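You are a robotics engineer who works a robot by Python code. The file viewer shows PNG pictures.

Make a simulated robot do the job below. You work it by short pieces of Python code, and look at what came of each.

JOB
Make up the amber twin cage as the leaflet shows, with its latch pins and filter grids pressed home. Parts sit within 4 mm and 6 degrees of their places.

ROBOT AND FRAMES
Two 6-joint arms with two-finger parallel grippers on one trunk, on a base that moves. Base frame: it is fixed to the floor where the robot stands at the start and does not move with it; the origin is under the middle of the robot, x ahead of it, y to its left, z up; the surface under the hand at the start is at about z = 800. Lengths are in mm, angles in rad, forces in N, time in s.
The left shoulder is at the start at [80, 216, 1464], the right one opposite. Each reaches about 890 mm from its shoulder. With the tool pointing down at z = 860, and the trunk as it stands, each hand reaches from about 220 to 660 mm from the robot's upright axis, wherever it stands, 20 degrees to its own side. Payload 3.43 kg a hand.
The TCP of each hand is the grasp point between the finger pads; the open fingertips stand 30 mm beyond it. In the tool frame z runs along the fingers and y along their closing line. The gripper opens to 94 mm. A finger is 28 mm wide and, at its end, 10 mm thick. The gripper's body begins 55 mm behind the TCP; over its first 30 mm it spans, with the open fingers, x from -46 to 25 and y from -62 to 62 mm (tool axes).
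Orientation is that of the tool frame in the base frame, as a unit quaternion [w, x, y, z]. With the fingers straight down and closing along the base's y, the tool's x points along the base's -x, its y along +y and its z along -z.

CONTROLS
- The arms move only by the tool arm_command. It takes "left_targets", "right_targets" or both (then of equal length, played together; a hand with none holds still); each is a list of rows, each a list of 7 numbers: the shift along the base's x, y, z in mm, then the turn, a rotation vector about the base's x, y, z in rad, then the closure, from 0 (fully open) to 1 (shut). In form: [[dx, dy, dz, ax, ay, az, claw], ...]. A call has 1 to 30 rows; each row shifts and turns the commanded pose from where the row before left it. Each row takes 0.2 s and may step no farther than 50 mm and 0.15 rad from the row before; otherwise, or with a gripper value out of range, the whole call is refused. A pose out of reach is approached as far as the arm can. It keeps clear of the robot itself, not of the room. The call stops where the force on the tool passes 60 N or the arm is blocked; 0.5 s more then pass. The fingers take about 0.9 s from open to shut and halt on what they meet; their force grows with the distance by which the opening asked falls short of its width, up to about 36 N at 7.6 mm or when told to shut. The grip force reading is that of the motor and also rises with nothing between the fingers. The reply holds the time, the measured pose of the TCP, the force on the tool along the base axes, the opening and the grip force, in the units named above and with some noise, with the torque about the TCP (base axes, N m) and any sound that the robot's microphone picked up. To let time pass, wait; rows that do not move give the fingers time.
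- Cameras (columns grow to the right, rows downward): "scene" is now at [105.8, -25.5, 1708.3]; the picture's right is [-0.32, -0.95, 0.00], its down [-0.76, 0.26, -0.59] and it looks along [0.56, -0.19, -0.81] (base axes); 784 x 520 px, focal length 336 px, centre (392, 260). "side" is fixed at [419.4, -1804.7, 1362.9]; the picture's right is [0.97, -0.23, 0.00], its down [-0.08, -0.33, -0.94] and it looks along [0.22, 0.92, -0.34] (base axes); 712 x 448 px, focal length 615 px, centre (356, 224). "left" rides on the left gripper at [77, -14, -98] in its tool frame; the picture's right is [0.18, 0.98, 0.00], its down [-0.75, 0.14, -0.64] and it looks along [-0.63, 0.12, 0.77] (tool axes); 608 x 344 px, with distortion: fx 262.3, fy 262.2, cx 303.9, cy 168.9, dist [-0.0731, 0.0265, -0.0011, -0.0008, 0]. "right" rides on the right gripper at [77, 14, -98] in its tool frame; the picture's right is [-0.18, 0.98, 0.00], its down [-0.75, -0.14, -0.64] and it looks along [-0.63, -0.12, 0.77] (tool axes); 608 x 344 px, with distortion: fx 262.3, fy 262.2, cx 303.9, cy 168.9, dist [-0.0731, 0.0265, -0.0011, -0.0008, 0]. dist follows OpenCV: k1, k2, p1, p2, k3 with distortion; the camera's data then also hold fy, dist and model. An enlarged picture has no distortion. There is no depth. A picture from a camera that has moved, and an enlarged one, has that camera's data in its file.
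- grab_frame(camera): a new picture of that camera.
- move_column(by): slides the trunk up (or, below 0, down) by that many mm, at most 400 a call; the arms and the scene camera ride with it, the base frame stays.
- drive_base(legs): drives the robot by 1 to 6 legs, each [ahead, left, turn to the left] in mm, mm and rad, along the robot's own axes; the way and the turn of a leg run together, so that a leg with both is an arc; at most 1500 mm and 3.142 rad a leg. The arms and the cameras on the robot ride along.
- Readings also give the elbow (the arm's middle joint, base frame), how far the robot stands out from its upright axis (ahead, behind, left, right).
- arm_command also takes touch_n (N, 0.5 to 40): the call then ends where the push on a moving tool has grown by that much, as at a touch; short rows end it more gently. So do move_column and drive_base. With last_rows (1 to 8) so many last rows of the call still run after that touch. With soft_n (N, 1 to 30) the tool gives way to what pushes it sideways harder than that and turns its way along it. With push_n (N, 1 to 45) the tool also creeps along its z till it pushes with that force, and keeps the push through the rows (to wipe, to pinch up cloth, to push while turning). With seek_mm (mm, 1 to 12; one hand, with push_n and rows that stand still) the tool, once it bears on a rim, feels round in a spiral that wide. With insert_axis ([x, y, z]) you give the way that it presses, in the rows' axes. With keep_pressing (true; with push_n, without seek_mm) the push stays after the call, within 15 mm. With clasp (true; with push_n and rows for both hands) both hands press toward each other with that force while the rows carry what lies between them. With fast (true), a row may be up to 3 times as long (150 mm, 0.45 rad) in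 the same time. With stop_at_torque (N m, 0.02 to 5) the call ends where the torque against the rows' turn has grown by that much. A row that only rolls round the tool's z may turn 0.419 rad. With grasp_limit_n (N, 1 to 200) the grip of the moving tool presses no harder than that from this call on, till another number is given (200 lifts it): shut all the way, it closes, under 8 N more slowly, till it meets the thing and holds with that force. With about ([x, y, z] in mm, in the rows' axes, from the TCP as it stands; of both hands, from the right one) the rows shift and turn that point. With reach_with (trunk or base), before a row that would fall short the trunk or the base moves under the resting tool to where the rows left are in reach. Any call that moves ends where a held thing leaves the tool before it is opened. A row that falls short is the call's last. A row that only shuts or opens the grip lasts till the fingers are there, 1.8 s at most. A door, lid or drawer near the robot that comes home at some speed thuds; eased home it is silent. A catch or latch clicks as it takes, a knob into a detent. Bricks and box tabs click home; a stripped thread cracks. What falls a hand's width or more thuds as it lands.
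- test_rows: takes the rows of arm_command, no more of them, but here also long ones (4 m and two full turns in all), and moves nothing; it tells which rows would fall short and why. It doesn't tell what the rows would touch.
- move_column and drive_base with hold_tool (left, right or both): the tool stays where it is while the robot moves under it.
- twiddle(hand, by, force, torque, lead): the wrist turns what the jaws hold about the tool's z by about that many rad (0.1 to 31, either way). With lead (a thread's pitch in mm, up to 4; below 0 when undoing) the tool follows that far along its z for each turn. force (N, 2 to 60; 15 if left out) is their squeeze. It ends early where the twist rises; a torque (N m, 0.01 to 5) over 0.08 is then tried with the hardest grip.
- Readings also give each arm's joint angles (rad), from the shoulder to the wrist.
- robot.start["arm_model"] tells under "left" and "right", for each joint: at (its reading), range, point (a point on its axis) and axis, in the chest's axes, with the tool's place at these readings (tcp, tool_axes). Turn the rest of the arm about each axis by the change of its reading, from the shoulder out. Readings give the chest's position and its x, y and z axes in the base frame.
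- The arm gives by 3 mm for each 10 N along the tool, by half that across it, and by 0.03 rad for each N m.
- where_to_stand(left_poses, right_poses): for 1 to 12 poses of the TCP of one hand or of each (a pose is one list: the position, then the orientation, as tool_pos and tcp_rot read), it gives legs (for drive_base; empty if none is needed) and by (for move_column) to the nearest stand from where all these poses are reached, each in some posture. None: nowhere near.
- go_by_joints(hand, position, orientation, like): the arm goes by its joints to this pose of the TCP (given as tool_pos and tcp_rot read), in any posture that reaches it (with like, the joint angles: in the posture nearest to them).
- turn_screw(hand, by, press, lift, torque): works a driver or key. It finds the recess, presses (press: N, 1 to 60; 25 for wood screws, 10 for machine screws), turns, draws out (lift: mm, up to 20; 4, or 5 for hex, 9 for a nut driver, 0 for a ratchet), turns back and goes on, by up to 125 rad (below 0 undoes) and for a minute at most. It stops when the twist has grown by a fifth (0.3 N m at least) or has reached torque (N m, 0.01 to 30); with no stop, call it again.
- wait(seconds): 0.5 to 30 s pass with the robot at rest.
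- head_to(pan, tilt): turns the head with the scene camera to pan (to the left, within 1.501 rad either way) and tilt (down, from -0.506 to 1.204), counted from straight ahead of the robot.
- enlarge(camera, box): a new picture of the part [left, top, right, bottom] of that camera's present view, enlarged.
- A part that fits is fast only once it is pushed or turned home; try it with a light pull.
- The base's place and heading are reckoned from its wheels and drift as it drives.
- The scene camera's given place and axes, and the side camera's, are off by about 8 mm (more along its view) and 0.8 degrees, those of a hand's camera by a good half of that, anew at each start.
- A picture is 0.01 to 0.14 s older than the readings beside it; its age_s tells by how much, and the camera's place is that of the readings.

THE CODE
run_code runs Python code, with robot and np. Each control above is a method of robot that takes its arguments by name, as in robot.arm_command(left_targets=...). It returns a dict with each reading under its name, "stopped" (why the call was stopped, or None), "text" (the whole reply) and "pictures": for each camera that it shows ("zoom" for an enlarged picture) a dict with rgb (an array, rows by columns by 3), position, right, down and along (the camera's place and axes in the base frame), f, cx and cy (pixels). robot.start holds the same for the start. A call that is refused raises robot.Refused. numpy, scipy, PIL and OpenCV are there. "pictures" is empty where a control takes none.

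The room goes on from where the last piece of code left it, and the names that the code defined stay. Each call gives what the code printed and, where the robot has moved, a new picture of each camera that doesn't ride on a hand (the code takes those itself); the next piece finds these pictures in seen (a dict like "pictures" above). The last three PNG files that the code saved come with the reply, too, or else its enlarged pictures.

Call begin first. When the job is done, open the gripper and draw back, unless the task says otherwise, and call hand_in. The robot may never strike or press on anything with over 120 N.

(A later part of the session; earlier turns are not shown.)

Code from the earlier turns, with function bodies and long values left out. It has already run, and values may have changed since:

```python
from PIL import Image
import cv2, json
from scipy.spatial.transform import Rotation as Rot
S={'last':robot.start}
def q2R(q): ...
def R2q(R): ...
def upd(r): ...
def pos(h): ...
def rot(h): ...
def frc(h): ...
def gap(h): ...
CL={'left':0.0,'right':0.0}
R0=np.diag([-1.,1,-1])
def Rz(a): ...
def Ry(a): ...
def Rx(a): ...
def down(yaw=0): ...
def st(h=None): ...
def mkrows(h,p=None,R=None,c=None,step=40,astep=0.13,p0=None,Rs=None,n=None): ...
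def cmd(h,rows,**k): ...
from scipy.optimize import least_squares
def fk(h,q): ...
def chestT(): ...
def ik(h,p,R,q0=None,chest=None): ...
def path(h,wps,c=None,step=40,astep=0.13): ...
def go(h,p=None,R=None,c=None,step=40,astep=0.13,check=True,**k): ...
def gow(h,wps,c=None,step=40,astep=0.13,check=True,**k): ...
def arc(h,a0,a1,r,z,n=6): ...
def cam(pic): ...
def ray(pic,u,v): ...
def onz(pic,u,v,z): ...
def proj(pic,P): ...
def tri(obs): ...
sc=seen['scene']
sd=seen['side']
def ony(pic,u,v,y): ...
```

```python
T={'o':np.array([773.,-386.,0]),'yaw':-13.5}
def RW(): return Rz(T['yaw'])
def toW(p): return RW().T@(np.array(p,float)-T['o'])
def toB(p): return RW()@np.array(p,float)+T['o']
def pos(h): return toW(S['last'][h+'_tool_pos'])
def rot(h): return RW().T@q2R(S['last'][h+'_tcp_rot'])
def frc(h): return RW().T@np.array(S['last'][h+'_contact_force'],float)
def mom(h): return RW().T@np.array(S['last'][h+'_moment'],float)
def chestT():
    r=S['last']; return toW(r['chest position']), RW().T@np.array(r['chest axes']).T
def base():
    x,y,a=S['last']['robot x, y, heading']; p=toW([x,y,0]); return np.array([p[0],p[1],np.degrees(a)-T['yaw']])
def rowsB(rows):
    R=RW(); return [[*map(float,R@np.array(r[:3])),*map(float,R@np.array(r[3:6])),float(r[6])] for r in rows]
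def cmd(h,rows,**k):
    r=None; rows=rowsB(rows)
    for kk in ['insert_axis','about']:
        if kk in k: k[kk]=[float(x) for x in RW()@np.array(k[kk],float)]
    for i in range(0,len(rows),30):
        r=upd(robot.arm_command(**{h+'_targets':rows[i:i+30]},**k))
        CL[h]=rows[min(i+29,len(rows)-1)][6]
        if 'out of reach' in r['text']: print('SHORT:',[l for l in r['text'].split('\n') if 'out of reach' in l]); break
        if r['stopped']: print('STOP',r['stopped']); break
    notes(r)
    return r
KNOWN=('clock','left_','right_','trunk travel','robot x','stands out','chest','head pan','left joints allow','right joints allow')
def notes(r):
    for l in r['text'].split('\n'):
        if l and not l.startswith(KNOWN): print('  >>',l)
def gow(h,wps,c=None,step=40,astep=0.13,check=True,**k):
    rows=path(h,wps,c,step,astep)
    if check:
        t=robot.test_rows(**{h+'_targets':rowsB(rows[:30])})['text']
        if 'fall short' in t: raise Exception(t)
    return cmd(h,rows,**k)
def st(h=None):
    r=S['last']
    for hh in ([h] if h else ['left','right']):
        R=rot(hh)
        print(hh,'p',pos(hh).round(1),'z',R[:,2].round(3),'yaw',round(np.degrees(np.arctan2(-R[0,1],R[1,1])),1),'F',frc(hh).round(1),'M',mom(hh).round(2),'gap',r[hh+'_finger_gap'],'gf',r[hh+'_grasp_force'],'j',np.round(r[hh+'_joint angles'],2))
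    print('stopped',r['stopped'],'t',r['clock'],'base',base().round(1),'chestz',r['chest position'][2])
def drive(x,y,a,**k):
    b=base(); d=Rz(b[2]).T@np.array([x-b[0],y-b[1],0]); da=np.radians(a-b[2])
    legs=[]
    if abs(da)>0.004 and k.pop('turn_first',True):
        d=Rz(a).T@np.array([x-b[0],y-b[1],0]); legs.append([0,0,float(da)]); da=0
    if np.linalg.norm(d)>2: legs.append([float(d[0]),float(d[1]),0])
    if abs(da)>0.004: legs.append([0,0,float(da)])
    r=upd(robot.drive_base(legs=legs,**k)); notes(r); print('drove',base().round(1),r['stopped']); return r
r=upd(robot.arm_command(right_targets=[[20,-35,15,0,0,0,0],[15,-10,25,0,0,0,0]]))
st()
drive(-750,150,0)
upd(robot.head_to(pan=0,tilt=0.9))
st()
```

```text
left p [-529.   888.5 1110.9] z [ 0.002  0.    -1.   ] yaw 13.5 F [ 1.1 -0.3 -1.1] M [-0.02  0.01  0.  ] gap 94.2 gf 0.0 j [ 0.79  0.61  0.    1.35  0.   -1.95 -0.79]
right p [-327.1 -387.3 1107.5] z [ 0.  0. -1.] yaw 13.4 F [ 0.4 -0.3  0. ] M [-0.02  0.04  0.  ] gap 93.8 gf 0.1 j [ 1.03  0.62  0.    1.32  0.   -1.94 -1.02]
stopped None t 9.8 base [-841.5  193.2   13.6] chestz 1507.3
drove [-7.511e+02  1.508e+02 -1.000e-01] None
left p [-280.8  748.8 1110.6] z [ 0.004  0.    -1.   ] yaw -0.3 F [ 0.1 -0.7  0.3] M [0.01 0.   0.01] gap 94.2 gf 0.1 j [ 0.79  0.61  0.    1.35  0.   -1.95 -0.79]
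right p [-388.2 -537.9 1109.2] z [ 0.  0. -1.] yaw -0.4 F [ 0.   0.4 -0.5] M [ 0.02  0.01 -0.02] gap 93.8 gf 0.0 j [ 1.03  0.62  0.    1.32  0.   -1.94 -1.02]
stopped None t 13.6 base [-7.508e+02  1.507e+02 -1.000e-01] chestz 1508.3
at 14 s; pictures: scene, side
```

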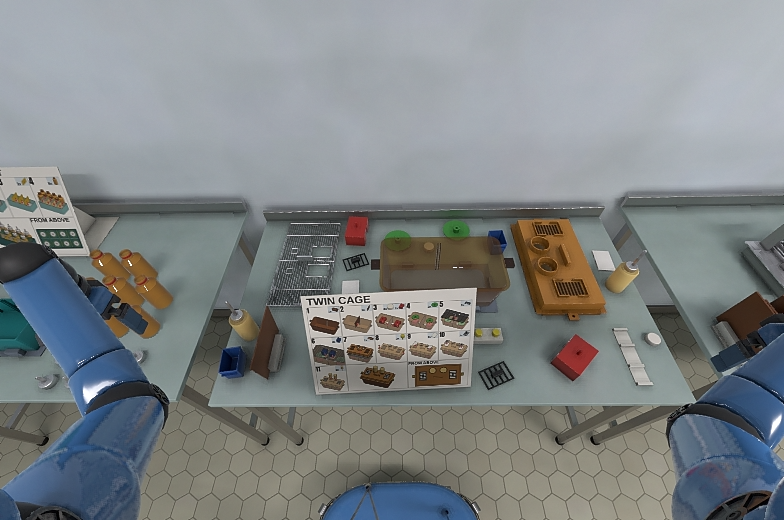

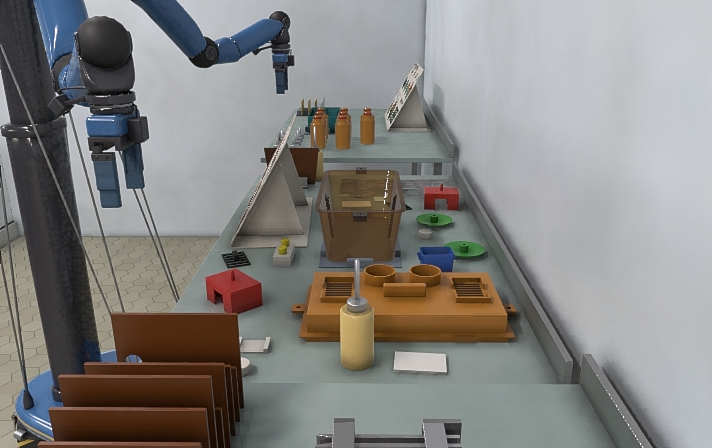

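```python
np.set_printoptions(suppress=True,linewidth=160)
CAL={k:np.zeros(6) for k in ['left','right','scene','side']}
def wrap(pic,name):
    pic=dict(pic); pic['name']=name; pic['T']=T  # T is replaced (not mutated) at each drive
    if name in('left','right'): pic['tp']=np.array(S['last'][name+'_tool_pos'],float); pic['tR']=q2R(S['last'][name+'_tcp_rot'])
    return pic
def cam(pic,cal=None):
    C=np.array(pic['position'],float); M=np.array([pic['right'],pic['down'],pic['along']],float)
    U,_,Vt=np.linalg.svd(M); M=U@Vt
    if 'name' not in pic: return C,M
    c=CAL[pic['name']] if cal is None else cal
    C=C+M.T@c[:3]; M=Rot.from_rotvec(c[3:6]).as_matrix().T@M
    Tt=pic['T']; R=Rz(Tt['yaw'])
    return R.T@(C-Tt['o']), M@R
def snap(name,box=None):
    if box is None:
        r=robot.grab_frame(camera=name); upd(r); return wrap(r['pictures'][name],name)
    r=robot.enlarge(camera=name,box=[int(b) for b in box]); upd(r); return wrap(r['pictures']['zoom'],name)
_n=[0]
def show(im,scale=1,name=None):
    if isinstance(im,dict): im=im['rgb']
    im=np.ascontiguousarray(im)
    if scale!=1: im=cv2.resize(im,None,fx=scale,fy=scale,interpolation=cv2.INTER_CUBIC)
    _n[0]+=1; Image.fromarray(im).save(name or f'v{_n[0]:04d}.png')
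# ---- rough collision model (work frame)
def boxd(P,c,hs,R=np.eye(3)):
    Q=np.abs((P-np.array(c,float))@R)-np.array(hs,float)
    return np.linalg.norm(np.maximum(Q,0),axis=1)+np.minimum(Q.max(axis=1),0)
OBS={'leaflet':([-264,155,940],[3,217,156],Rz(2.5)@Ry(29)),
     'leafsup':([-215,155,880],[50,190,80],Rz(2.5)),
     'table':([-30,-30,770],[355,660,30],np.eye(3)),
     'wall':([385,0,1200],[20,2000,600],np.eye(3))}
def armpts(h,q,chest=None):
    c,Rc=chestT() if chest is None else (np.array(chest[:3],float),Rz(chest[3]))
    p,R,pts=fk(h,q); pts=[c+Rc@x for x in pts]; p=c+Rc@p; R=Rc@R
    out=[]
    def seg(a,b,r,n=8):
        for t in np.linspace(0,1,n): out.append([*(a+(b-a)*t),r])
    seg(pts[1],pts[3],58); seg(pts[3],pts[4],54,4); seg(pts[4],pts[5],45,10); seg(pts[5],p-R[:,2]*110,46,5)
    na=len(out)
    for x in(-36,15):
        for y in(-52,0,52):
            for z in(-65,-90): out.append([*(p+R@np.array([x,y,z])),10])
    out.append([*(p+R@np.array([82,-14 if h=='left' else 14,-105])),32])
    return np.array(out),na
def clear(h,q,chest=None,obs=None):
    A,na=armpts(h,q,chest); res={}
    for k,o in (obs or OBS).items(): res[k]=float((boxd(A[:,:3],*o)-A[:,3]).min())
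    return res
def chk(h,wps,chest=None,q0=None,p0=None,Rs=None):
    p=pos(h) if p0 is None else np.array(p0,float); R=rot(h) if Rs is None else Rs; q=q0; worst={}; e=0
    for w in wps:
        rows=mkrows(h,w[0],w[1],0,30,0.15,p,R)
        for r in rows:
            p=p+np.array(r[:3]); R=Rot.from_rotvec(r[3:6]).as_matrix()@R
            q,err=ik(h,p,R,q,chest); e=max(e,err)
            for k,v in clear(h,q,chest).items(): worst[k]=min(worst.get(k,1e9),v)
    return round(e,1),{k:round(v) for k,v in worst.items() if v<60},q.round(2)
wps=[([-400,620,1060],down(0)),([-440,350,1030],down(0)),([-420,170,1020],down(0))]
print(chk('left',wps))
gow('left',wps); st('left')
p=snap('left'); show(p,2)
```

```text
(11.4, {}, array([-0.66, -0.09,  0.  ,  2.03,  0.  , -1.94,  0.67]))
Traceback (most recent call last):
  File "code12", line 62, in <module>
    gow('left',wps); st('left')
    ~~~^^^^^^^^^^^^
  File "code11", line 35, in gow
    if 'fall short' in t: raise Exception(t)
                          ^^^^^^^^^^^^^^^^^^
Exception: left hand would fall short: row 2, 3, 4, 6, 7, 9 (row 2: joint 5 at its end (1 is at the shoulder); short by 13.0 mm and 0.0 rad; another posture of the arm reaches the last pose; with reach_with the robot looks for a place from which the rows are in reach)
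at 14 s; pictures: scene, side
```

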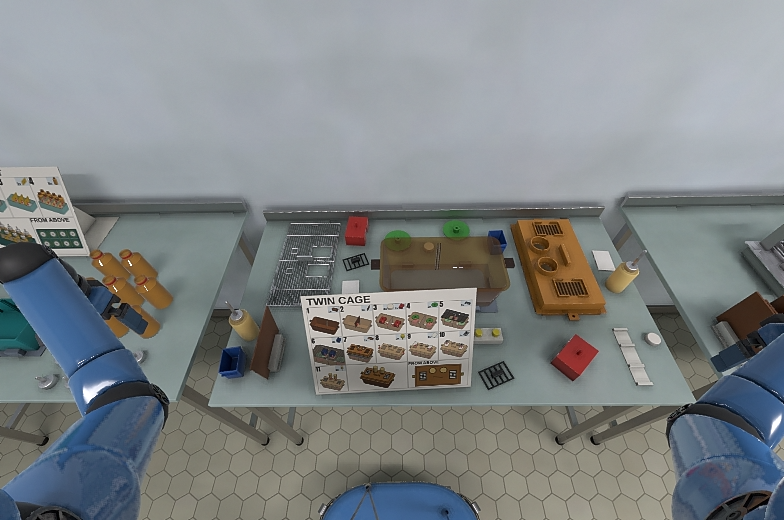

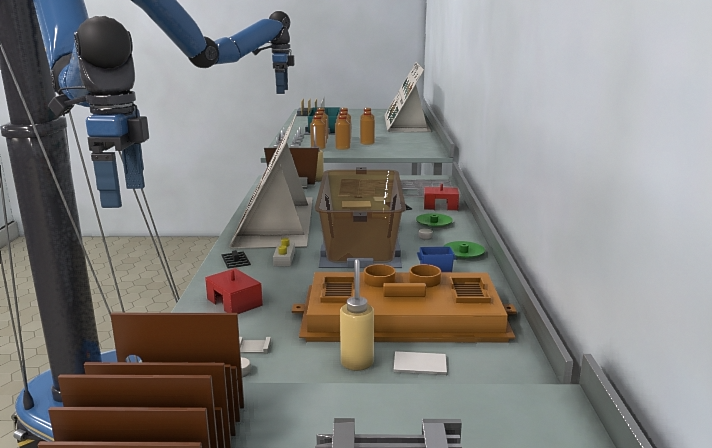

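```python
def tilt(yaw=0,t=0,head=0):
    # tool down with given yaw, then leaned by t deg so that it points towards heading 'head'
    return Rz(head)@Ry(-t)@Rz(-head)@down(yaw)
wps=[([-330,700,1075],tilt(0,10)),([-400,600,1050],tilt(0,10)),([-420,350,1020],tilt(0,10)),([-400,170,1000],tilt(0,10))]
print(chk('left',wps))
gow('left',wps); st('left')
p=snap('left'); show(p,2)
```

```text
(0.0, {}, array([-0.7 , -0.13,  0.  ,  2.  , -0.11, -1.73,  0.68]))
left p [-400.1  169.5 1000. ] z [ 0.17   0.002 -0.985] yaw 0.1 F [0.7 0.2 0.2] M [ 0.03 -0.03  0.01] gap 94.2 gf 0.2 j [-0.69 -0.13  0.    2.   -0.11 -1.74  0.67]
stopped None t 17.7 base [-750.8  150.7   -0.1] chestz 1508.3
at 18 s; pictures: scene, side, v0001.png
```

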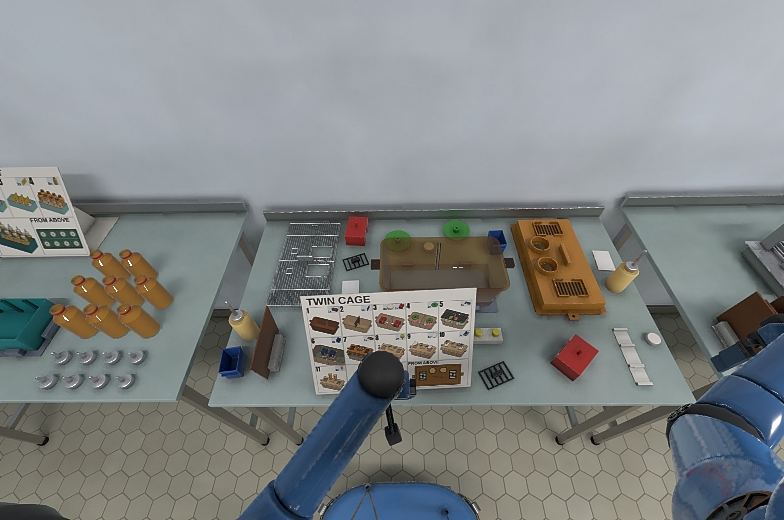

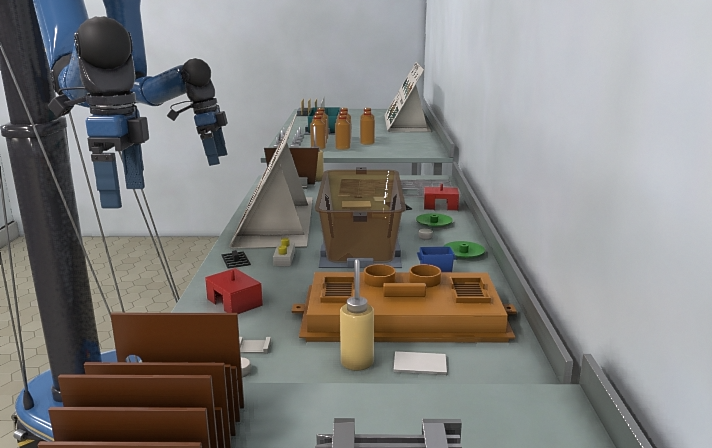

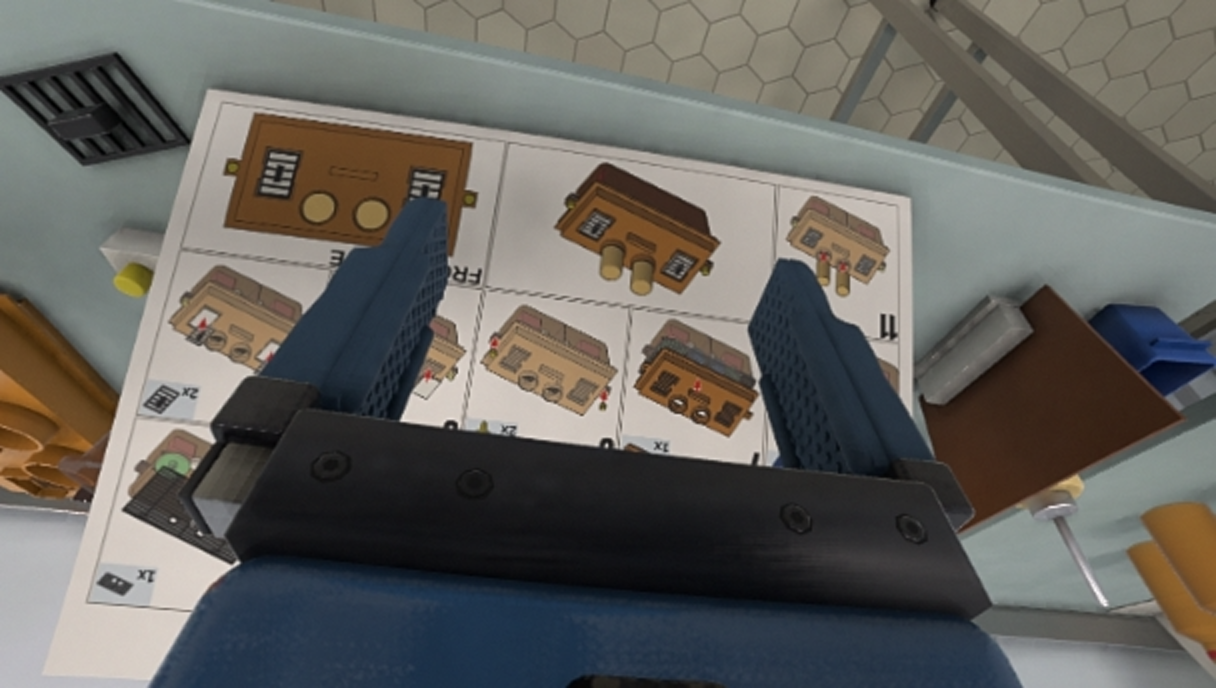

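```python
def campose(h,p,R):
    s=-1 if h=='left' else 1
    C=np.array(p,float)+R@np.array([77,14*s,-98.])
    M=np.array([[-0.1847*s,0.9828,0],[-0.7524,-0.1422*s,-0.6432],[-0.6323,-0.118*s,0.7657]])@R.T
    return C,M
def lookpos(h,P,R,d,uv=(304,70)):
    C,M=campose(h,[0,0,0],R); v=M.T@np.array([(uv[0]-304)/262,(uv[1]-169)/262,1]); v/=np.linalg.norm(v)
    return np.array(P,float)-v*d-C
def zoomat(name,P,w=120,base_pic=None):
    b=base_pic or snap(name); u,v=proj(b,P)[0]; H,Wd=b['rgb'].shape[:2]; hh=w*H/Wd
    l=np.clip(u-w/2,0,Wd-w); t=np.clip(v-hh/2,0,H-hh)
    return snap(name,[l,t,l+w,t+hh])
# leaflet plane coords: a along the top edge to the right, b down
LTL=toW([667,27,1075]); LTR=toW([585,-395,1075]); LBR=toW([440,-372,805])
La=(LTR-LTL)/np.linalg.norm(LTR-LTL); Lb=LBR-LTR; Lb-=La*(Lb@La); print(np.linalg.norm(LTR-LTL),np.linalg.norm(Lb)); Lb/=np.linalg.norm(Lb)
def LP(a,b): return LTL+La*a+Lb*b
R=tilt(0,42); P=LP(215,85)
tp=lookpos('left',P,R,260); print(P,tp,chk('left',[(tp,R)]))
go('left',tp,R); st('left')
b=snap('left'); 
z3=zoomat('left',P,102,b); print({k:v for k,v in z3.items() if k!='rgb'},z3['rgb'].shape); print(b['right'],b['along'])
show(b['rgb'][::-1,::-1],1.5); show(z3['rgb'][::-1,::-1],2)
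```

```text
429.8930099454979 307.29170214669983
[-230.63885021  160.27585513 1000.31526286] [-334.90510705  158.64494027 1104.7001189 ] (0.0, {}, array([-0.81, -0.15,  0.  ,  2.19, -0.51, -1.5 ,  0.71]))
left p [-335.6  159.1 1106.3] z [ 0.67  -0.004 -0.743] yaw -0.2 F [ 0.2 -0.4 -0.6] M [ 0.02  0.   -0.02] gap 94.2 gf 0.0 j [-0.8  -0.14  0.    2.19 -0.5  -1.5   0.7 ]
stopped None t 19.1 base [-750.8  150.7   -0.1] chestz 1508.3
{'position': array([ 361.6, -137.3, 1127.3]), 'right': array([ 0.1   ,  0.9868, -0.1273]), 'down': array([0.1626, 0.11  , 0.9806]), 'along': array([ 0.9816, -0.1187, -0.1495]), 'f': 1511.8, 'cx': 308.6, 'cy': 750.1, 'age_s': 0.028, 'name': 'left', 'T': {'o': array([ 773., -386.,    0.]), 'yaw': -13.5}, 'tp': array([ 483.8, -152.9, 1106.3]), 'tR': array([[-0.72197552,  0.23704567,  0.65004668],
       [ 0.17440984,  0.97149518, -0.1605563 ],
       [-0.6695764 , -0.00254318, -0.74273884]])} (346, 608, 3)
[ 0.1     0.9868 -0.1273] [ 0.9816 -0.1187 -0.1495]
at 19 s; pictures: scene, side, v0002.png, v0003.png
```

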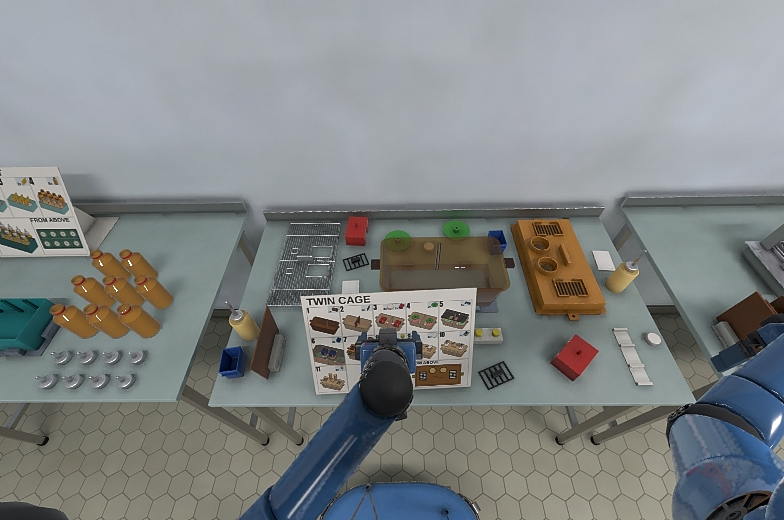

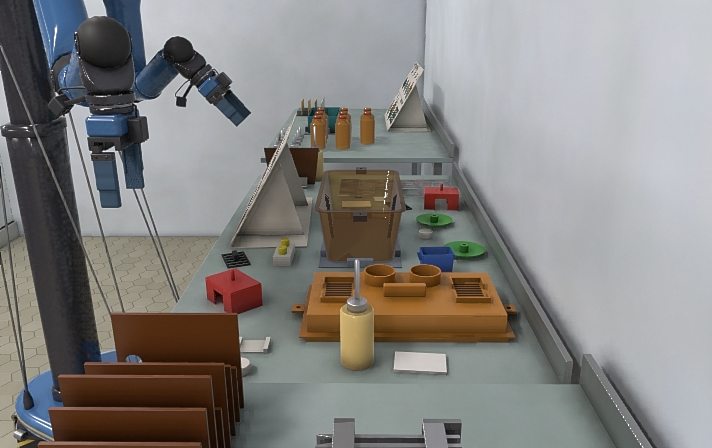

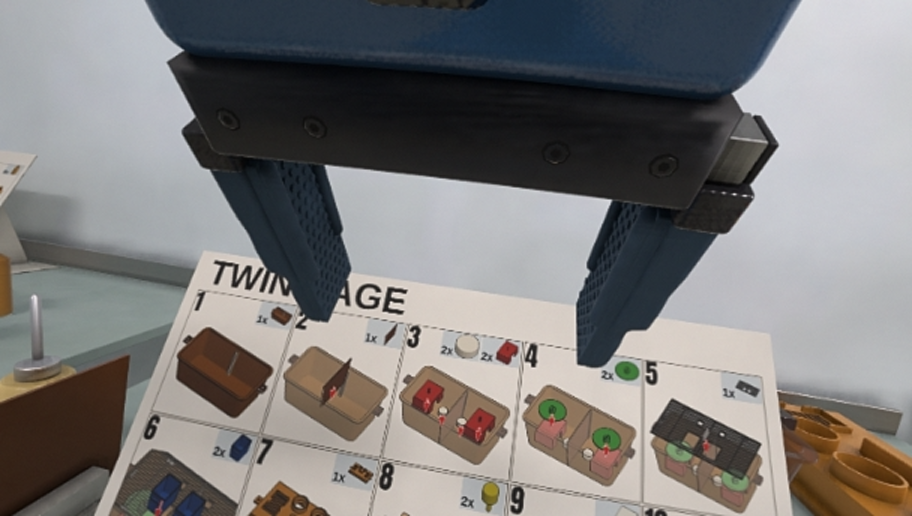

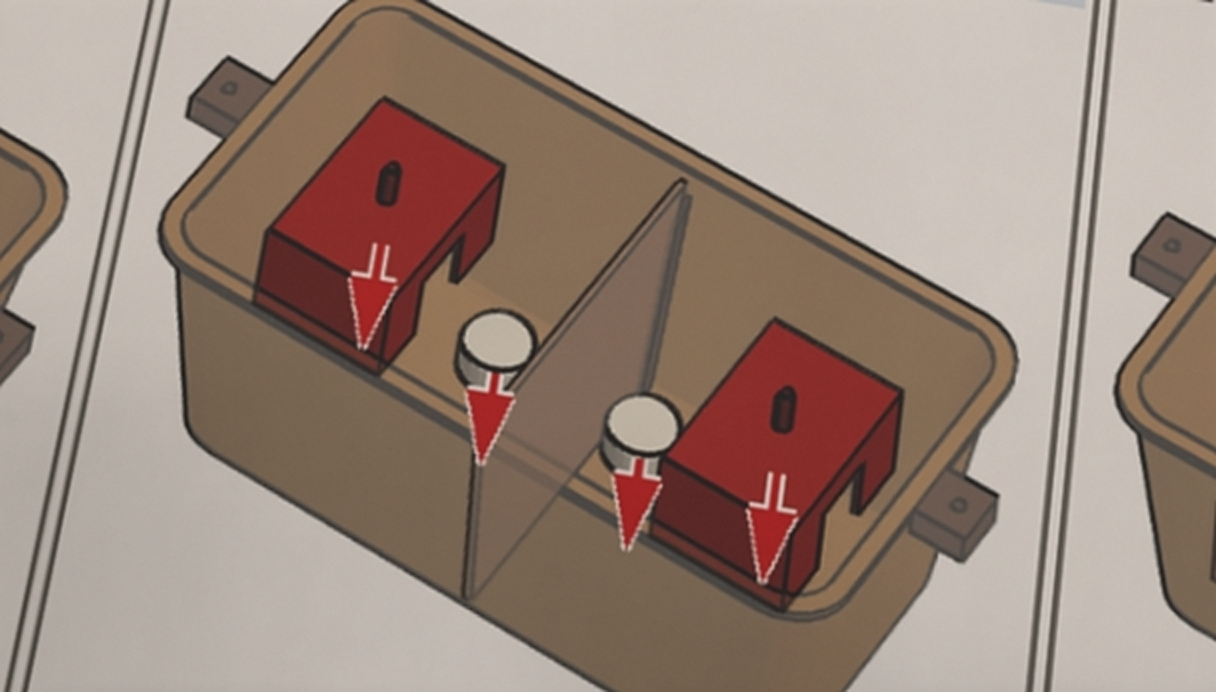

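```python
_armpts=armpts
def armpts(h,q,chest=None,fing=True):
    A,na=_armpts(h,q,chest)
    c,Rc=chestT() if chest is None else (np.array(chest[:3],float),Rz(chest[3]))
    p,R,_=fk(h,q); p=c+Rc@p; R=Rc@R
    F=[[*(p+R@np.array([0,y,z])),12] for y in(-52,52) for z in(20,-20)] if FING[0] else []
    return (np.vstack([A,F]) if F else A),na
FING=[True]
PAN={}
def panel(k):
    if k<=5: return LP(52+82*(k-1),80)
    if k<=10: return LP(52+82*(k-6),170)
    return {11:LP(52,258),12:LP(175,258),13:LP(335,258)}[k]
CALV={'left':[],'right':[]}
def calview(h,P,R,d,pans=()):
    tp=lookpos(h,P,R,d); e,w,q=chk(h,[(tp,R)])
    if e>1 or (w and min(w.values())<30): print('skip',e,w); return
    try: go(h,tp,R)
    except Exception as ex: print('skip',str(ex)[:100]); return
    upd(robot.wait(seconds=0.5))
    b=snap(h); CALV[h].append([b,snap(h,[0,0,304,172]),snap(h,[304,0,608,172]),snap(h,[152,0,456,172])])
    for k in pans: PAN.setdefault(k,[]).append(zoomat(h,panel(k),135,b))
    print('ok',tp.round())
def RR(t,head=0,roll=0): return Rz(head)@Ry(-t)@R0@Rz(roll)
calview('left',panel(3),RR(42),250,[3,2,4])
calview('left',panel(4),RR(42,0,0),235,[4,5])
calview('left',panel(5),RR(42,0,0),235,[5])
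calview('left',panel(9),RR(35,0,0),250,[9,10,8])
calview('left',panel(7),RR(35,0,0),250,[6,7,8])
calview('left',panel(1),RR(42,0,0),250,[1,2])
calview('left',panel(8),RR(40,0,50),300)
calview('left',panel(8),RR(45,0,100),300)
calview('left',panel(8),RR(40,-25,0),300)
calview('left',panel(8),RR(40,0,-50),300)
calview('left',panel(8),RR(45,0,-100),300)
calview('left',panel(8),RR(40,20,0),280)
calview('left',panel(12),RR(25,0,0),250,[11,12])
calview('left',panel(13),RR(25,0,0),270,[13])
calview('left',panel(8),RR(15,0,0),290)
calview('left',panel(8),RR(55,0,0),260)
st('left')
show(PAN[4][1]['rgb'][::-1,::-1],2); show(PAN[5][1]['rgb'][::-1,::-1],2); show(PAN[6][0]['rgb'][::-1,::-1],2)
```

```text
ok [-324.  158. 1104.]
ok [-307.   77. 1097.]
skip left hand would fall short: row 3 (row 3: the arm would meet the robot's body; short by 17.0 mm and 
ok [-350.   75. 1036.]
ok [-357.  238. 1036.]
ok [-331.  322. 1104.]
ok [-403.  171. 1057.]
ok [-402.  179. 1056.]
ok [-395.  211. 1054.]
ok [-398.  139. 1061.]
ok [-397.  138. 1062.]
skip left hand would fall short: row 11, 12 (row 11: the arm would meet the robot's body; short by 3.0 mm
ok [-377.  196.  971.]
skip left hand would fall short: row 5 (row 5: the arm would meet the robot's body; short by 20.0 mm and 
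ok [-333.  154. 1091.]
skip left hand would fall short: row 6 (row 6: the arm would meet the robot's body; short by 3.0 mm and 0
left p [-333.7  155.7 1092.1] z [ 0.26  -0.004 -0.966] yaw -0.3 F [ 0.1  0.  -0.6] M [0.04 0.02 0.  ] gap 94.2 gf 0.1 j [-0.64  0.07  0.    2.07 -0.16 -1.92  0.56]
stopped None t 46.8 base [-750.8  150.8   -0.1] chestz 1508.2
Traceback (most recent call last):
  File "code15", line 43, in <module>
    show(PAN[4][1]['rgb'][::-1,::-1],2); show(PAN[5][1]['rgb'][::-1,::-1],2); show(PAN[6][0]['rgb'][::-1,::-1],2)
                                              ~~~~~~^^^
IndexError: list index out of range
at 47 s; pictures: scene, side, v0004.png
```

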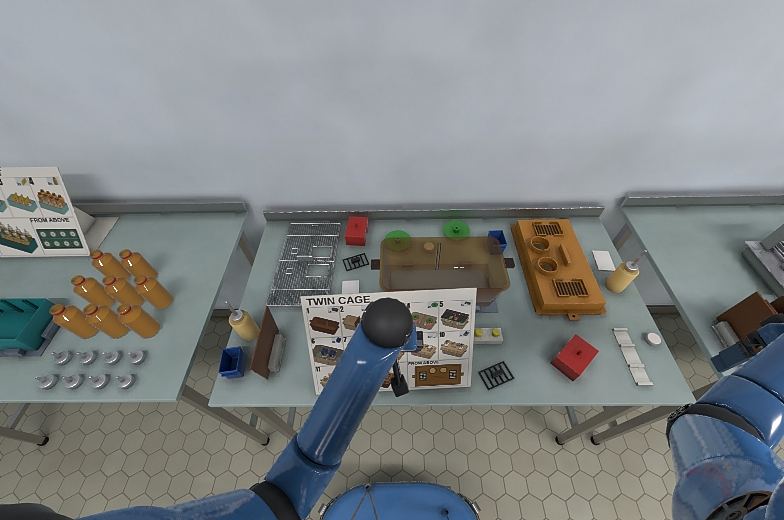

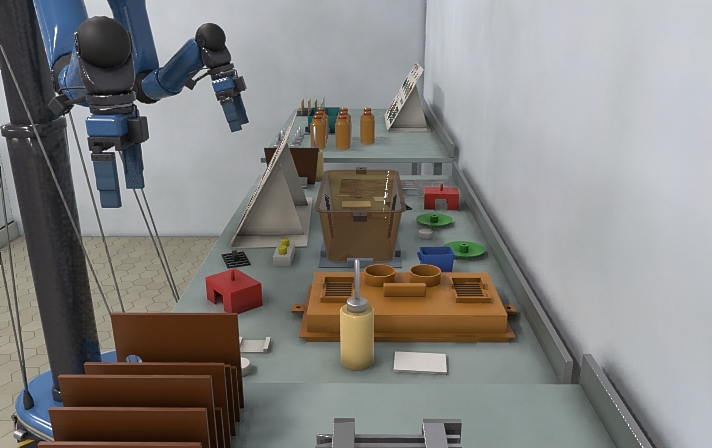

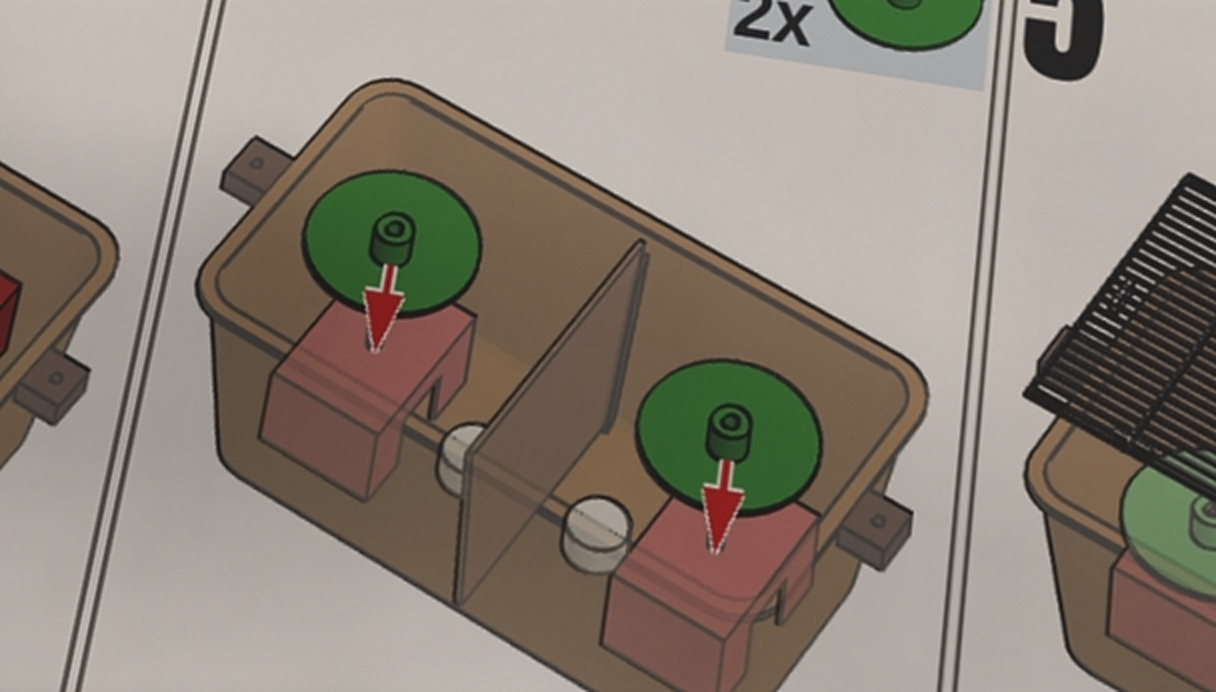

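```python
wps=[([-400,350,1050],tilt(0,15)),([-400,620,1080],tilt(0,15))]
print(chk('left',wps)); gow('left',wps)
wps=[([-400,-400,1090],tilt(0,15)),([-400,-100,1060],tilt(0,20))]
print(chk('right',wps)); gow('right',wps)
h='right'
calview(h,panel(5),RR(42),240,[5,4])
calview(h,panel(4),RR(45),235,[4,3])
calview(h,panel(3),RR(42),250,[3])
calview(h,panel(10),RR(35),250,[10,9])
calview(h,panel(13),RR(25),260,[13])
calview(h,panel(8),RR(40,0,-50),300)
calview(h,panel(8),RR(45,0,-100),300)
calview(h,panel(8),RR(40,25,0),300)
calview(h,panel(8),RR(40,0,50),300)
calview(h,panel(8),RR(45,0,100),300)
calview(h,panel(9),RR(40,-15,0),280)
calview(h,panel(12),RR(25),260,[12])
calview(h,panel(8),RR(15),290)
calview(h,panel(9),RR(55),260)
st()
```

```text
(0.0, {}, array([ 0.88,  0.01,  0.  ,  2.1 ,  0.21, -1.93, -0.78]))
(0.0, {}, array([ 0.17, -0.39,  0.  ,  2.37,  0.06, -1.64, -0.16]))
ok [-308.   -4. 1099.]
ok [-312.   78. 1093.]
ok [-324.  160. 1104.]
ok [-347.   -5. 1036.]
ok [-377.   38.  979.]
ok [-403.  144. 1057.]
ok [-402.  136. 1056.]
ok [-395.  104. 1054.]
ok [-398.  176. 1061.]
ok [-397.  177. 1062.]
ok [-380.  109. 1044.]
ok [-384.  198.  979.]
ok [-333.  161. 1091.]
ok [-393.   77. 1004.]
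left p [-401.6  620.3 1079.4] z [ 0.261  0.003 -0.965] yaw 0.2 F [-0.4 -1.   0. ] M [ 0.04 -0.   -0.02] gap 94.2 gf 0.1 j [ 0.88  0.01  0.    2.1   0.21 -1.93 -0.78]
right p [-392.3   76.6 1003.3] z [ 0.82  -0.006 -0.572] yaw -0.3 F [-0.4  0.  -0.6] M [-0.02  0.01  0.  ] gap 93.8 gf 0.1 j [-0.93 -0.48  0.    2.01 -0.87 -1.03  1.2 ]
stopped None t 84.8 base [-750.8  150.8   -0.1] chestz 1509.1
at 85 s; pictures: scene, side, 262_zoom.png, 263_zoom.png, 264_zoom.png
```

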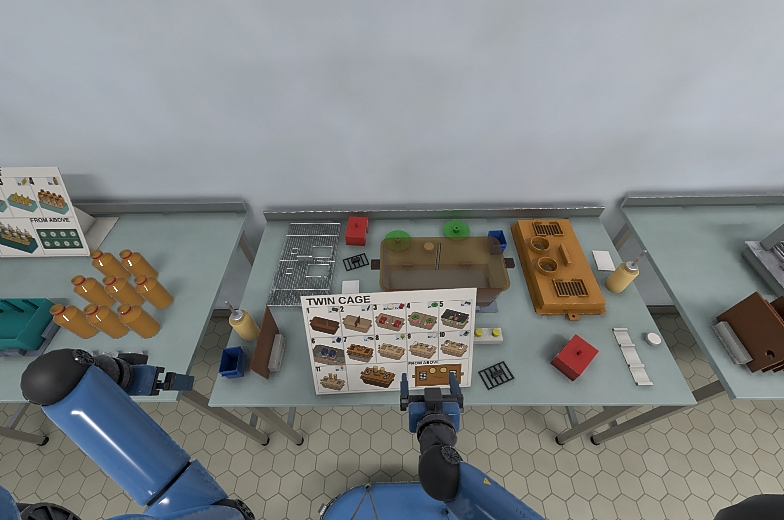

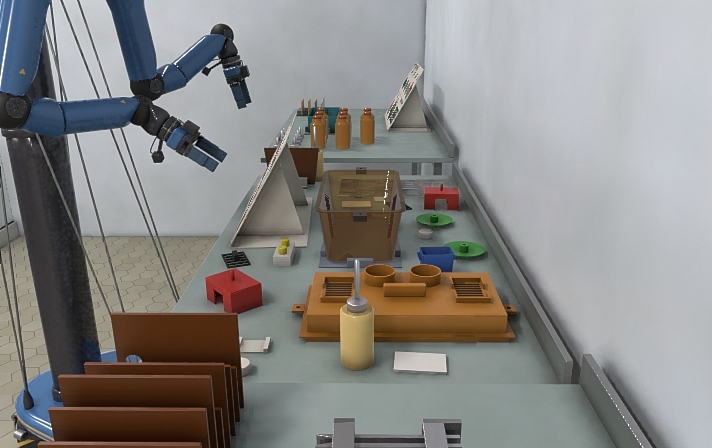

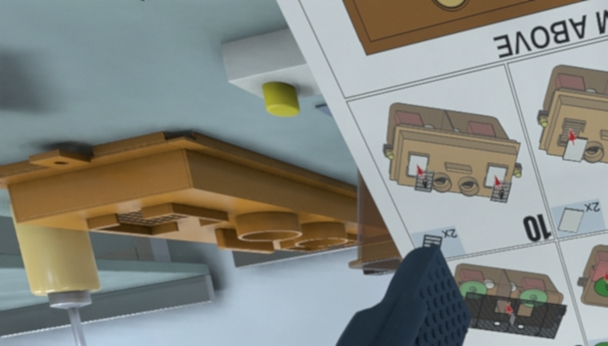

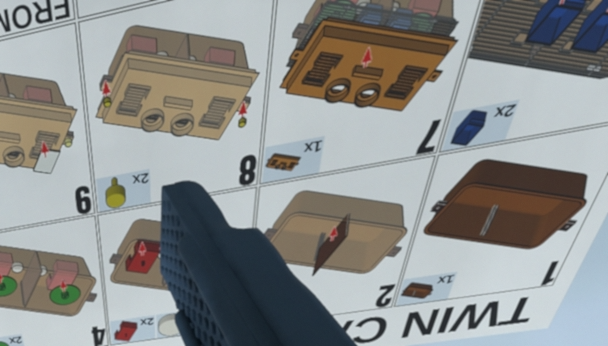

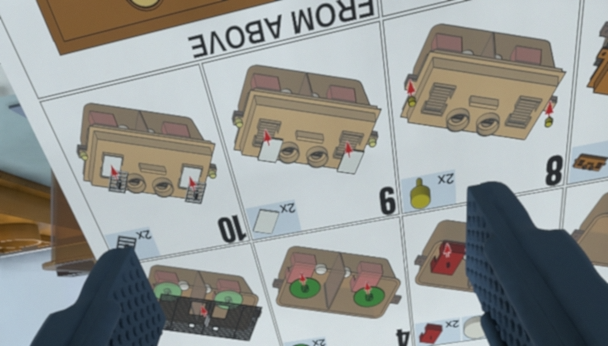

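```python
wps=[([-400,-100,1060],tilt(0,20)),([-400,-380,1085],tilt(0,15))]
gow('right',wps)
SCV=[]
for pan,tl in [(0.35,0.9),(-0.35,0.9),(0,0.65),(0,1.2),(0.3,1.2),(0,0.95)]:
    upd(robot.head_to(pan=pan,tilt=tl)); upd(robot.wait(seconds=0.5))
    SCV.append(zoomat('scene',LP(215,150),215))
def rectify(pic,a0=0,b0=0,a1=430,b1=310,s=3):
    A,B=np.meshgrid(np.arange(a0*s,a1*s)/s,np.arange(b0*s,b1*s)/s)
    P=LTL+A.reshape(-1,1)*La+B.reshape(-1,1)*Lb
    uv=proj(pic,P).astype(np.float32).reshape(*A.shape,2)
    return cv2.remap(pic['rgb'],uv[...,0],uv[...,1],cv2.INTER_CUBIC)
TM=rectify(SCV[-1])
sift=cv2.SIFT_create(4000)
def gray(im): return cv2.cvtColor(np.ascontiguousarray(im),cv2.COLOR_RGB2GRAY)
kT,dT=sift.detectAndCompute(gray(TM),None)
corn=cv2.goodFeaturesToTrack(gray(TM),350,0.03,18)[:,0]
corn=corn[(corn[:,0]>40)&(corn[:,0]<1250)&(corn[:,1]>25)&(corn[:,1]<895)]
def hp(g,s=6): g=g.astype(np.float32); return cv2.GaussianBlur(g,(0,0),1.0)-cv2.GaussianBlur(g,(0,0),s)
TG=hp(gray(TM))
def subpix(res):
    _,m,_,(x,y)=cv2.minMaxLoc(res)
    if not(0<x<res.shape[1]-1 and 0<y<res.shape[0]-1): return None
    dx=(res[y,x-1]-res[y,x+1])/(2*(res[y,x-1]-2*m+res[y,x+1])); dy=(res[y-1,x]-res[y+1,x])/(2*(res[y-1,x]-2*m+res[y+1,x]))
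    return x+dx,y+dy,m
def matchleaf(pic):
    im=rectify(pic); k,d=sift.detectAndCompute(gray(im),None)
    if d is None or len(k)<10: return {}
    m=[a for a,b in cv2.BFMatcher().knnMatch(dT,d,k=2) if a.distance<0.8*b.distance and np.hypot(*(np.array(kT[a.queryIdx].pt)-k[a.trainIdx].pt))<110]
    if len(m)<15: return {}
    H,inl=cv2.findHomography(np.float32([kT[a.queryIdx].pt for a in m]),np.float32([k[a.trainIdx].pt for a in m]),cv2.RANSAC,2.5)
    if H is None or inl.sum()<15: return {}
    w=hp(gray(cv2.warpPerspective(im,H,TM.shape[1::-1],flags=cv2.INTER_LINEAR|cv2.WARP_INVERSE_MAP))); out={}
    for i,(x,y) in enumerate(corn.astype(int)):
        t=TG[y-16:y+17,x-16:x+17]; s=w[y-21:y+22,x-21:x+22]
        if s.shape!=(43,43) or s.std()<1: continue
        r=subpix(cv2.matchTemplate(s,t,cv2.TM_CCOEFF_NORMED))
        if r is None or r[2]<0.85: continue
        q=H@np.array([x+r[0]-5,y+r[1]-5,1]); q=q[:2]/q[2]/3
        out[i]=proj(pic,LP(*q))[0]
    return out
OB=[]
for h in ['left','right']:
    for j,v in enumerate(CALV[h]):
        for pic in v[1:]:
            o=matchleaf(pic)
            if len(o)>8: OB.append((pic,o,(h,j)))
for j,pic in enumerate(SCV):
    o=matchleaf(pic); OB.append((pic,o,('scene',j)))
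print([(k,len(o)) for _,o,k in OB])
show(TM)
```

```text
[(('left', 0), 54), (('left', 0), 82), (('left', 0), 110), (('left', 1), 30), (('left', 1), 109), (('left', 1), 84), (('left', 2), 49), (('left', 2), 108), (('left', 2), 116), (('left', 3), 114), (('left', 3), 31), (('left', 3), 77), (('left', 4), 77), (('left', 4), 11), (('left', 4), 60), (('left', 5), 85), (('left', 5), 104), (('left', 5), 162), (('left', 6), 57), (('left', 6), 87), (('left', 6), 150), (('left', 7), 92), (('left', 7), 67), (('left', 7), 151), (('left', 8), 68), (('left', 8), 55), (('left', 8), 122), (('left', 9), 84), (('left', 9), 59), (('left', 9), 144), (('left', 10), 66), (('left', 10), 30), (('left', 10), 62), (('left', 11), 97), (('left', 11), 86), (('left', 11), 152), (('right', 0), 63), (('right', 0), 33), (('right', 1), 31), (('right', 1), 76), (('right', 1), 68), (('right', 2), 61), (('right', 2), 61), (('right', 2), 84), (('right', 3), 100), (('right', 3), 58), (('right', 4), 10), (('right', 4), 80), (('right', 4), 51), (('right', 5), 80), (('right', 5), 52), (('right', 5), 121), (('right', 6), 64), (('right', 6), 30), (('right', 6), 109), (('right', 7), 88), (('right', 7), 68), (('right', 7), 142), (('right', 8), 64), (('right', 8), 82), (('right', 8), 133), (('right', 9), 46), (('right', 9), 52), (('right', 9), 114), (('right', 10), 45), (('right', 10), 97), (('right', 10), 106), (('right', 11), 41), (('right', 11), 44), (('right', 11), 65), (('right', 12), 93), (('right', 12), 66), (('right', 12), 139), (('right', 13), 42), (('right', 13), 111), (('right', 13), 105), (('scene', 0), 281), (('scene', 1), 272), (('scene', 2), 287), (('scene', 3), 273), (('scene', 4), 271), (('scene', 5), 328)]
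at 99 s; pictures: scene, side, v0005.png
```

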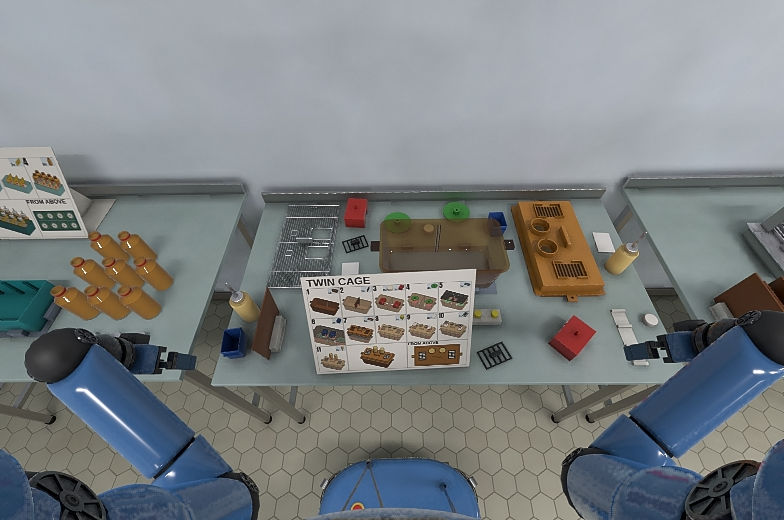

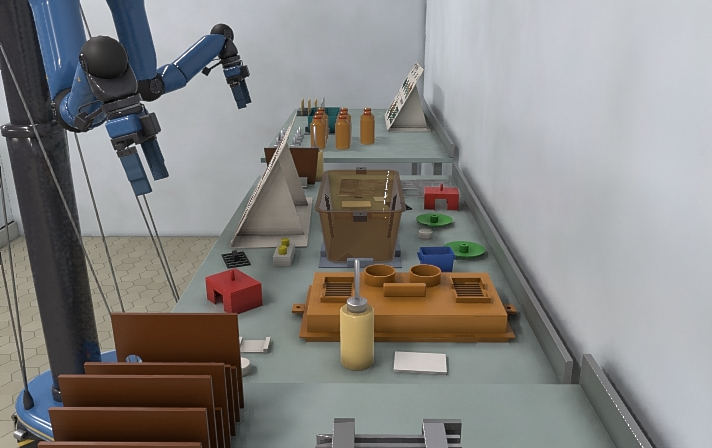

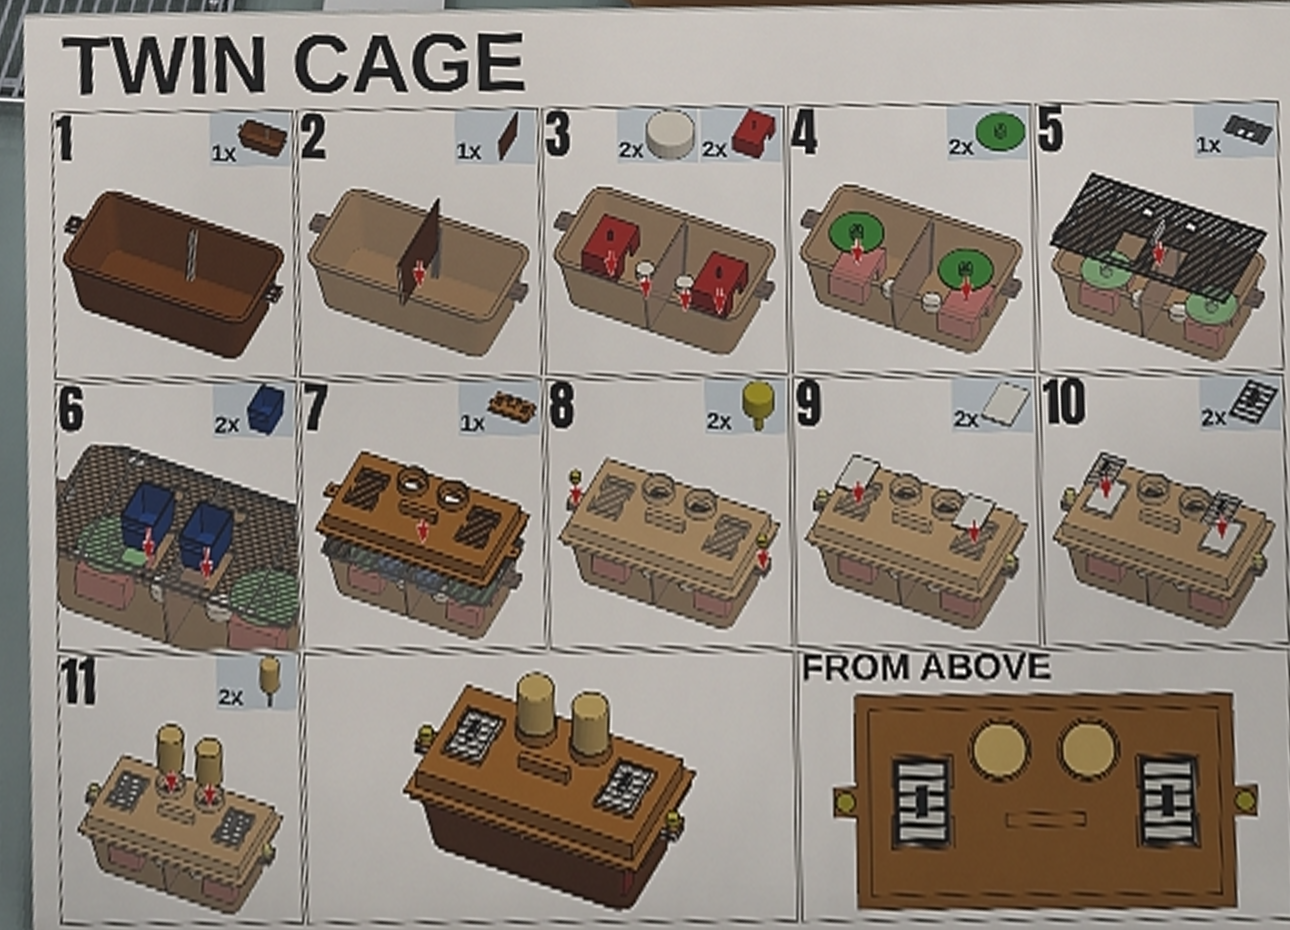

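```python
def projc(pic,P,cal):
    C,M=cam(pic,cal); X=(np.atleast_2d(P)-C)@M.T
    return np.c_[X[:,0]/X[:,2]*pic['f']+pic['cx'],X[:,1]/X[:,2]*pic.get('fy',pic['f'])+pic['cy']],X[:,2]
LTL0,La0,Lb0=LTL.copy(),La.copy(),Lb.copy()
def leafpts(x,c):
    c=c/3.; u=(c-[215,155])/200
    return (LTL0+215*La0+155*Lb0)+x[:3]+(np.outer(u[:,0],200*La0+x[3:6])+np.outer(u[:,1],200*Lb0+x[6:9]))/(1+u@x[9:11]/100)[:,None]
names=['left','right','scene']
def calx(x,n):
    i=11+6*names.index(n); return np.r_[x[i:i+3],x[i+3:i+6]/1000]
def res(x,per=False):
    P=leafpts(x,corn.astype(int).astype(float)); out=[]
    for pic,o,k in OB:
        ids=list(o); uv,z=projc(pic,P[ids],calx(x,k[0])); e=(uv-np.array([o[i] for i in ids]))*(z/pic['f'])[:,None]
        out.append(e)
    if per: return out
    return np.r_[np.concatenate(out).ravel(),x[11:]*0.02]
s=least_squares(res,np.zeros(29),loss='soft_l1',f_scale=0.5)
print(s.x.round(2)); E=res(s.x,True)
for (pic,o,k),e in zip(OB,E): print(k,e.mean(0).round(2),e.std(0).round(2),end=' | ')
```

```text
[ -0.19   7.03  -0.47  -3.7    3.83  -0.45  -1.29   3.88   7.88   0.45   0.38   0.99  -1.35  -6.62   6.61  -7.2   -4.79   1.8    2.32  -1.45  -3.22  -3.54
   1.8    2.44  -4.77  20.36 -10.44  -7.61  19.2 ]
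('left', 0) [-0.1   0.37] [0.05 0.03] | ('left', 0) [-0.02  0.38] [0.17 0.11] | ('left', 0) [-0.05  0.36] [0.14 0.1 ] | ('left', 1) [-0.59 -1.17] [0.19 0.17] | ('left', 1) [ 0.31 -0.84] [0.34 0.27] | ('left', 1) [-0.14 -1.01] [0.4  0.25] | ('left', 2) [0.55 0.43] [0.07 0.08] | ('left', 2) [0.69 0.24] [0.12 0.12] | ('left', 2) [0.59 0.35] [0.08 0.09] | ('left', 3) [0.04 0.69] [0.36 0.21] | ('left', 3) [-1.01  0.77] [0.2  0.23] | ('left', 3) [-0.59  0.73] [0.38 0.19] | ('left', 4) [ 0.47 -1.43] [0.32 0.13] | ('left', 4) [ 0.97 -1.4 ] [0.08 0.15] | ('left', 4) [ 0.72 -1.39] [0.21 0.12] | ('left', 5) [-0.99 -0.02] [0.05 0.08] | ('left', 5) [-0.79  0.01] [0.24 0.1 ] | ('left', 5) [-0.91 -0.04] [0.19 0.09] | ('left', 6) [-0.4  -0.77] [0.09 0.21] | ('left', 6) [-0.01 -0.46] [0.25 0.25] | ('left', 6) [-0.21 -0.59] [0.24 0.28] | ('left', 7) [-0.03  0.64] [0.07 0.06] | ('left', 7) [0.01 0.51] [0.19 0.09] | ('left', 7) [-0.02  0.57] [0.14 0.08] | ('left', 8) [ 0.53 -1.39] [0.18 0.12] | ('left', 8) [ 0.9  -1.39] [0.17 0.14] | ('left', 8) [ 0.74 -1.4 ] [0.23 0.13] | ('left', 9) [0.52 0.67] [0.17 0.29] | ('left', 9) [0.47 0.97] [0.12 0.19] | ('left', 9) [0.49 0.79] [0.13 0.28] | ('left', 10) [ 0.77 -0.17] [0.16 0.15] | ('left', 10) [-0.06  0.02] [0.24 0.1 ] | ('left', 10) [ 0.33 -0.03] [0.36 0.1 ] | ('left', 11) [-1.08 -0.59] [0.15 0.18] | ('left', 11) [-1.18  0.08] [0.21 0.26] | ('left', 11) [-1.07 -0.29] [0.14 0.32] | ('right', 0) [1.09 0.89] [0.23 0.11] | ('right', 0) [1.15 0.76] [0.09 0.09] | ('right', 1) [0.3  0.08] [0.16 0.14] | ('right', 1) [-0.4  -0.03] [0.23 0.13] | ('right', 1) [0.04 0.02] [0.34 0.11] | ('right', 2) [0.38 0.82] [0.29 0.15] | ('right', 2) [-0.12  0.96] [0.17 0.11] | ('right', 2) [0.05 0.83] [0.32 0.14] | ('right', 3) [-0.26  0.04] [0.27 0.1 ] | ('right', 3) [-0.35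  0.04] [0.07 0.07] | ('right', 4) [ 0.67 -0.2 ] [0.08 0.13] | ('right', 4) [ 0.45 -0.06] [0.15 0.11] | ('right', 4) [ 0.47 -0.17] [0.12 0.1 ] | ('right', 5) [0.15 0.46] [0.33 0.25] | ('right', 5) [-0.37  0.3 ] [0.07 0.16] | ('right', 5) [-0.15  0.34] [0.23 0.24] | ('right', 6) [-1.62 -1.23] [0.19 0.17] | ('right', 6) [-1.11 -1.39] [0.25 0.15] | ('right', 6) [-1.46 -1.3 ] [0.31 0.19] | ('right', 7) [-0.5   0.42] [0.16 0.16] | ('right', 7) [-0.79  0.89] [0.21 0.2 ] | ('right', 7) [-0.65  0.62] [0.22 0.26] | ('right', 8) [0.21 0.32] [0.16 0.15] | ('right', 8) [-0.28  0.54] [0.2  0.15] | ('right', 8) [0.01 0.4 ] [0.24 0.17] | ('right', 9) [ 0.3  -1.03] [0.15 0.2 ] | ('right', 9) [ 0.5  -1.27] [0.19 0.3 ] | ('right', 9) [ 0.42 -1.17] [0.21 0.28] | ('right', 10) [-0.26 -0.63] [0.05 0.07] | ('right', 10) [-0.23 -0.55] [0.24 0.11] | ('right', 10) [-0.28 -0.63] [0.06 0.09] | ('right', 11) [-0.11 -0.07] [0.18 0.14] | ('right', 11) [0.73 0.21] [0.37 0.21] | ('right', 11) [0.2  0.06] [0.36 0.19] | ('right', 12) [ 0.09 -0.17] [0.17 0.1 ] | ('right', 12) [0.21 0.05] [0.25 0.1 ] | ('right', 12) [ 0.12 -0.1 ] [0.24 0.13] | ('right', 13) [ 1.95 -0.28] [0.2  0.13] | ('right', 13) [ 1.63 -0.54] [0.29 0.13] | ('right', 13) [ 1.75 -0.38] [0.29 0.14] | ('scene', 0) [-0.52  0.1 ] [0.14 0.09] | ('scene', 1) [ 0.4  -0.24] [0.22 0.16] | ('scene', 2) [0.03 0.22] [0.21 0.17] | ('scene', 3) [ 0.22 -0.17] [0.22 0.1 ] | ('scene', 4) [-0.22  0.01] [0.14 0.12] | ('scene', 5) [0.05 0.04] [0.13 0.04] |
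at 99 s; pictures: none, as the robot has not moved
```

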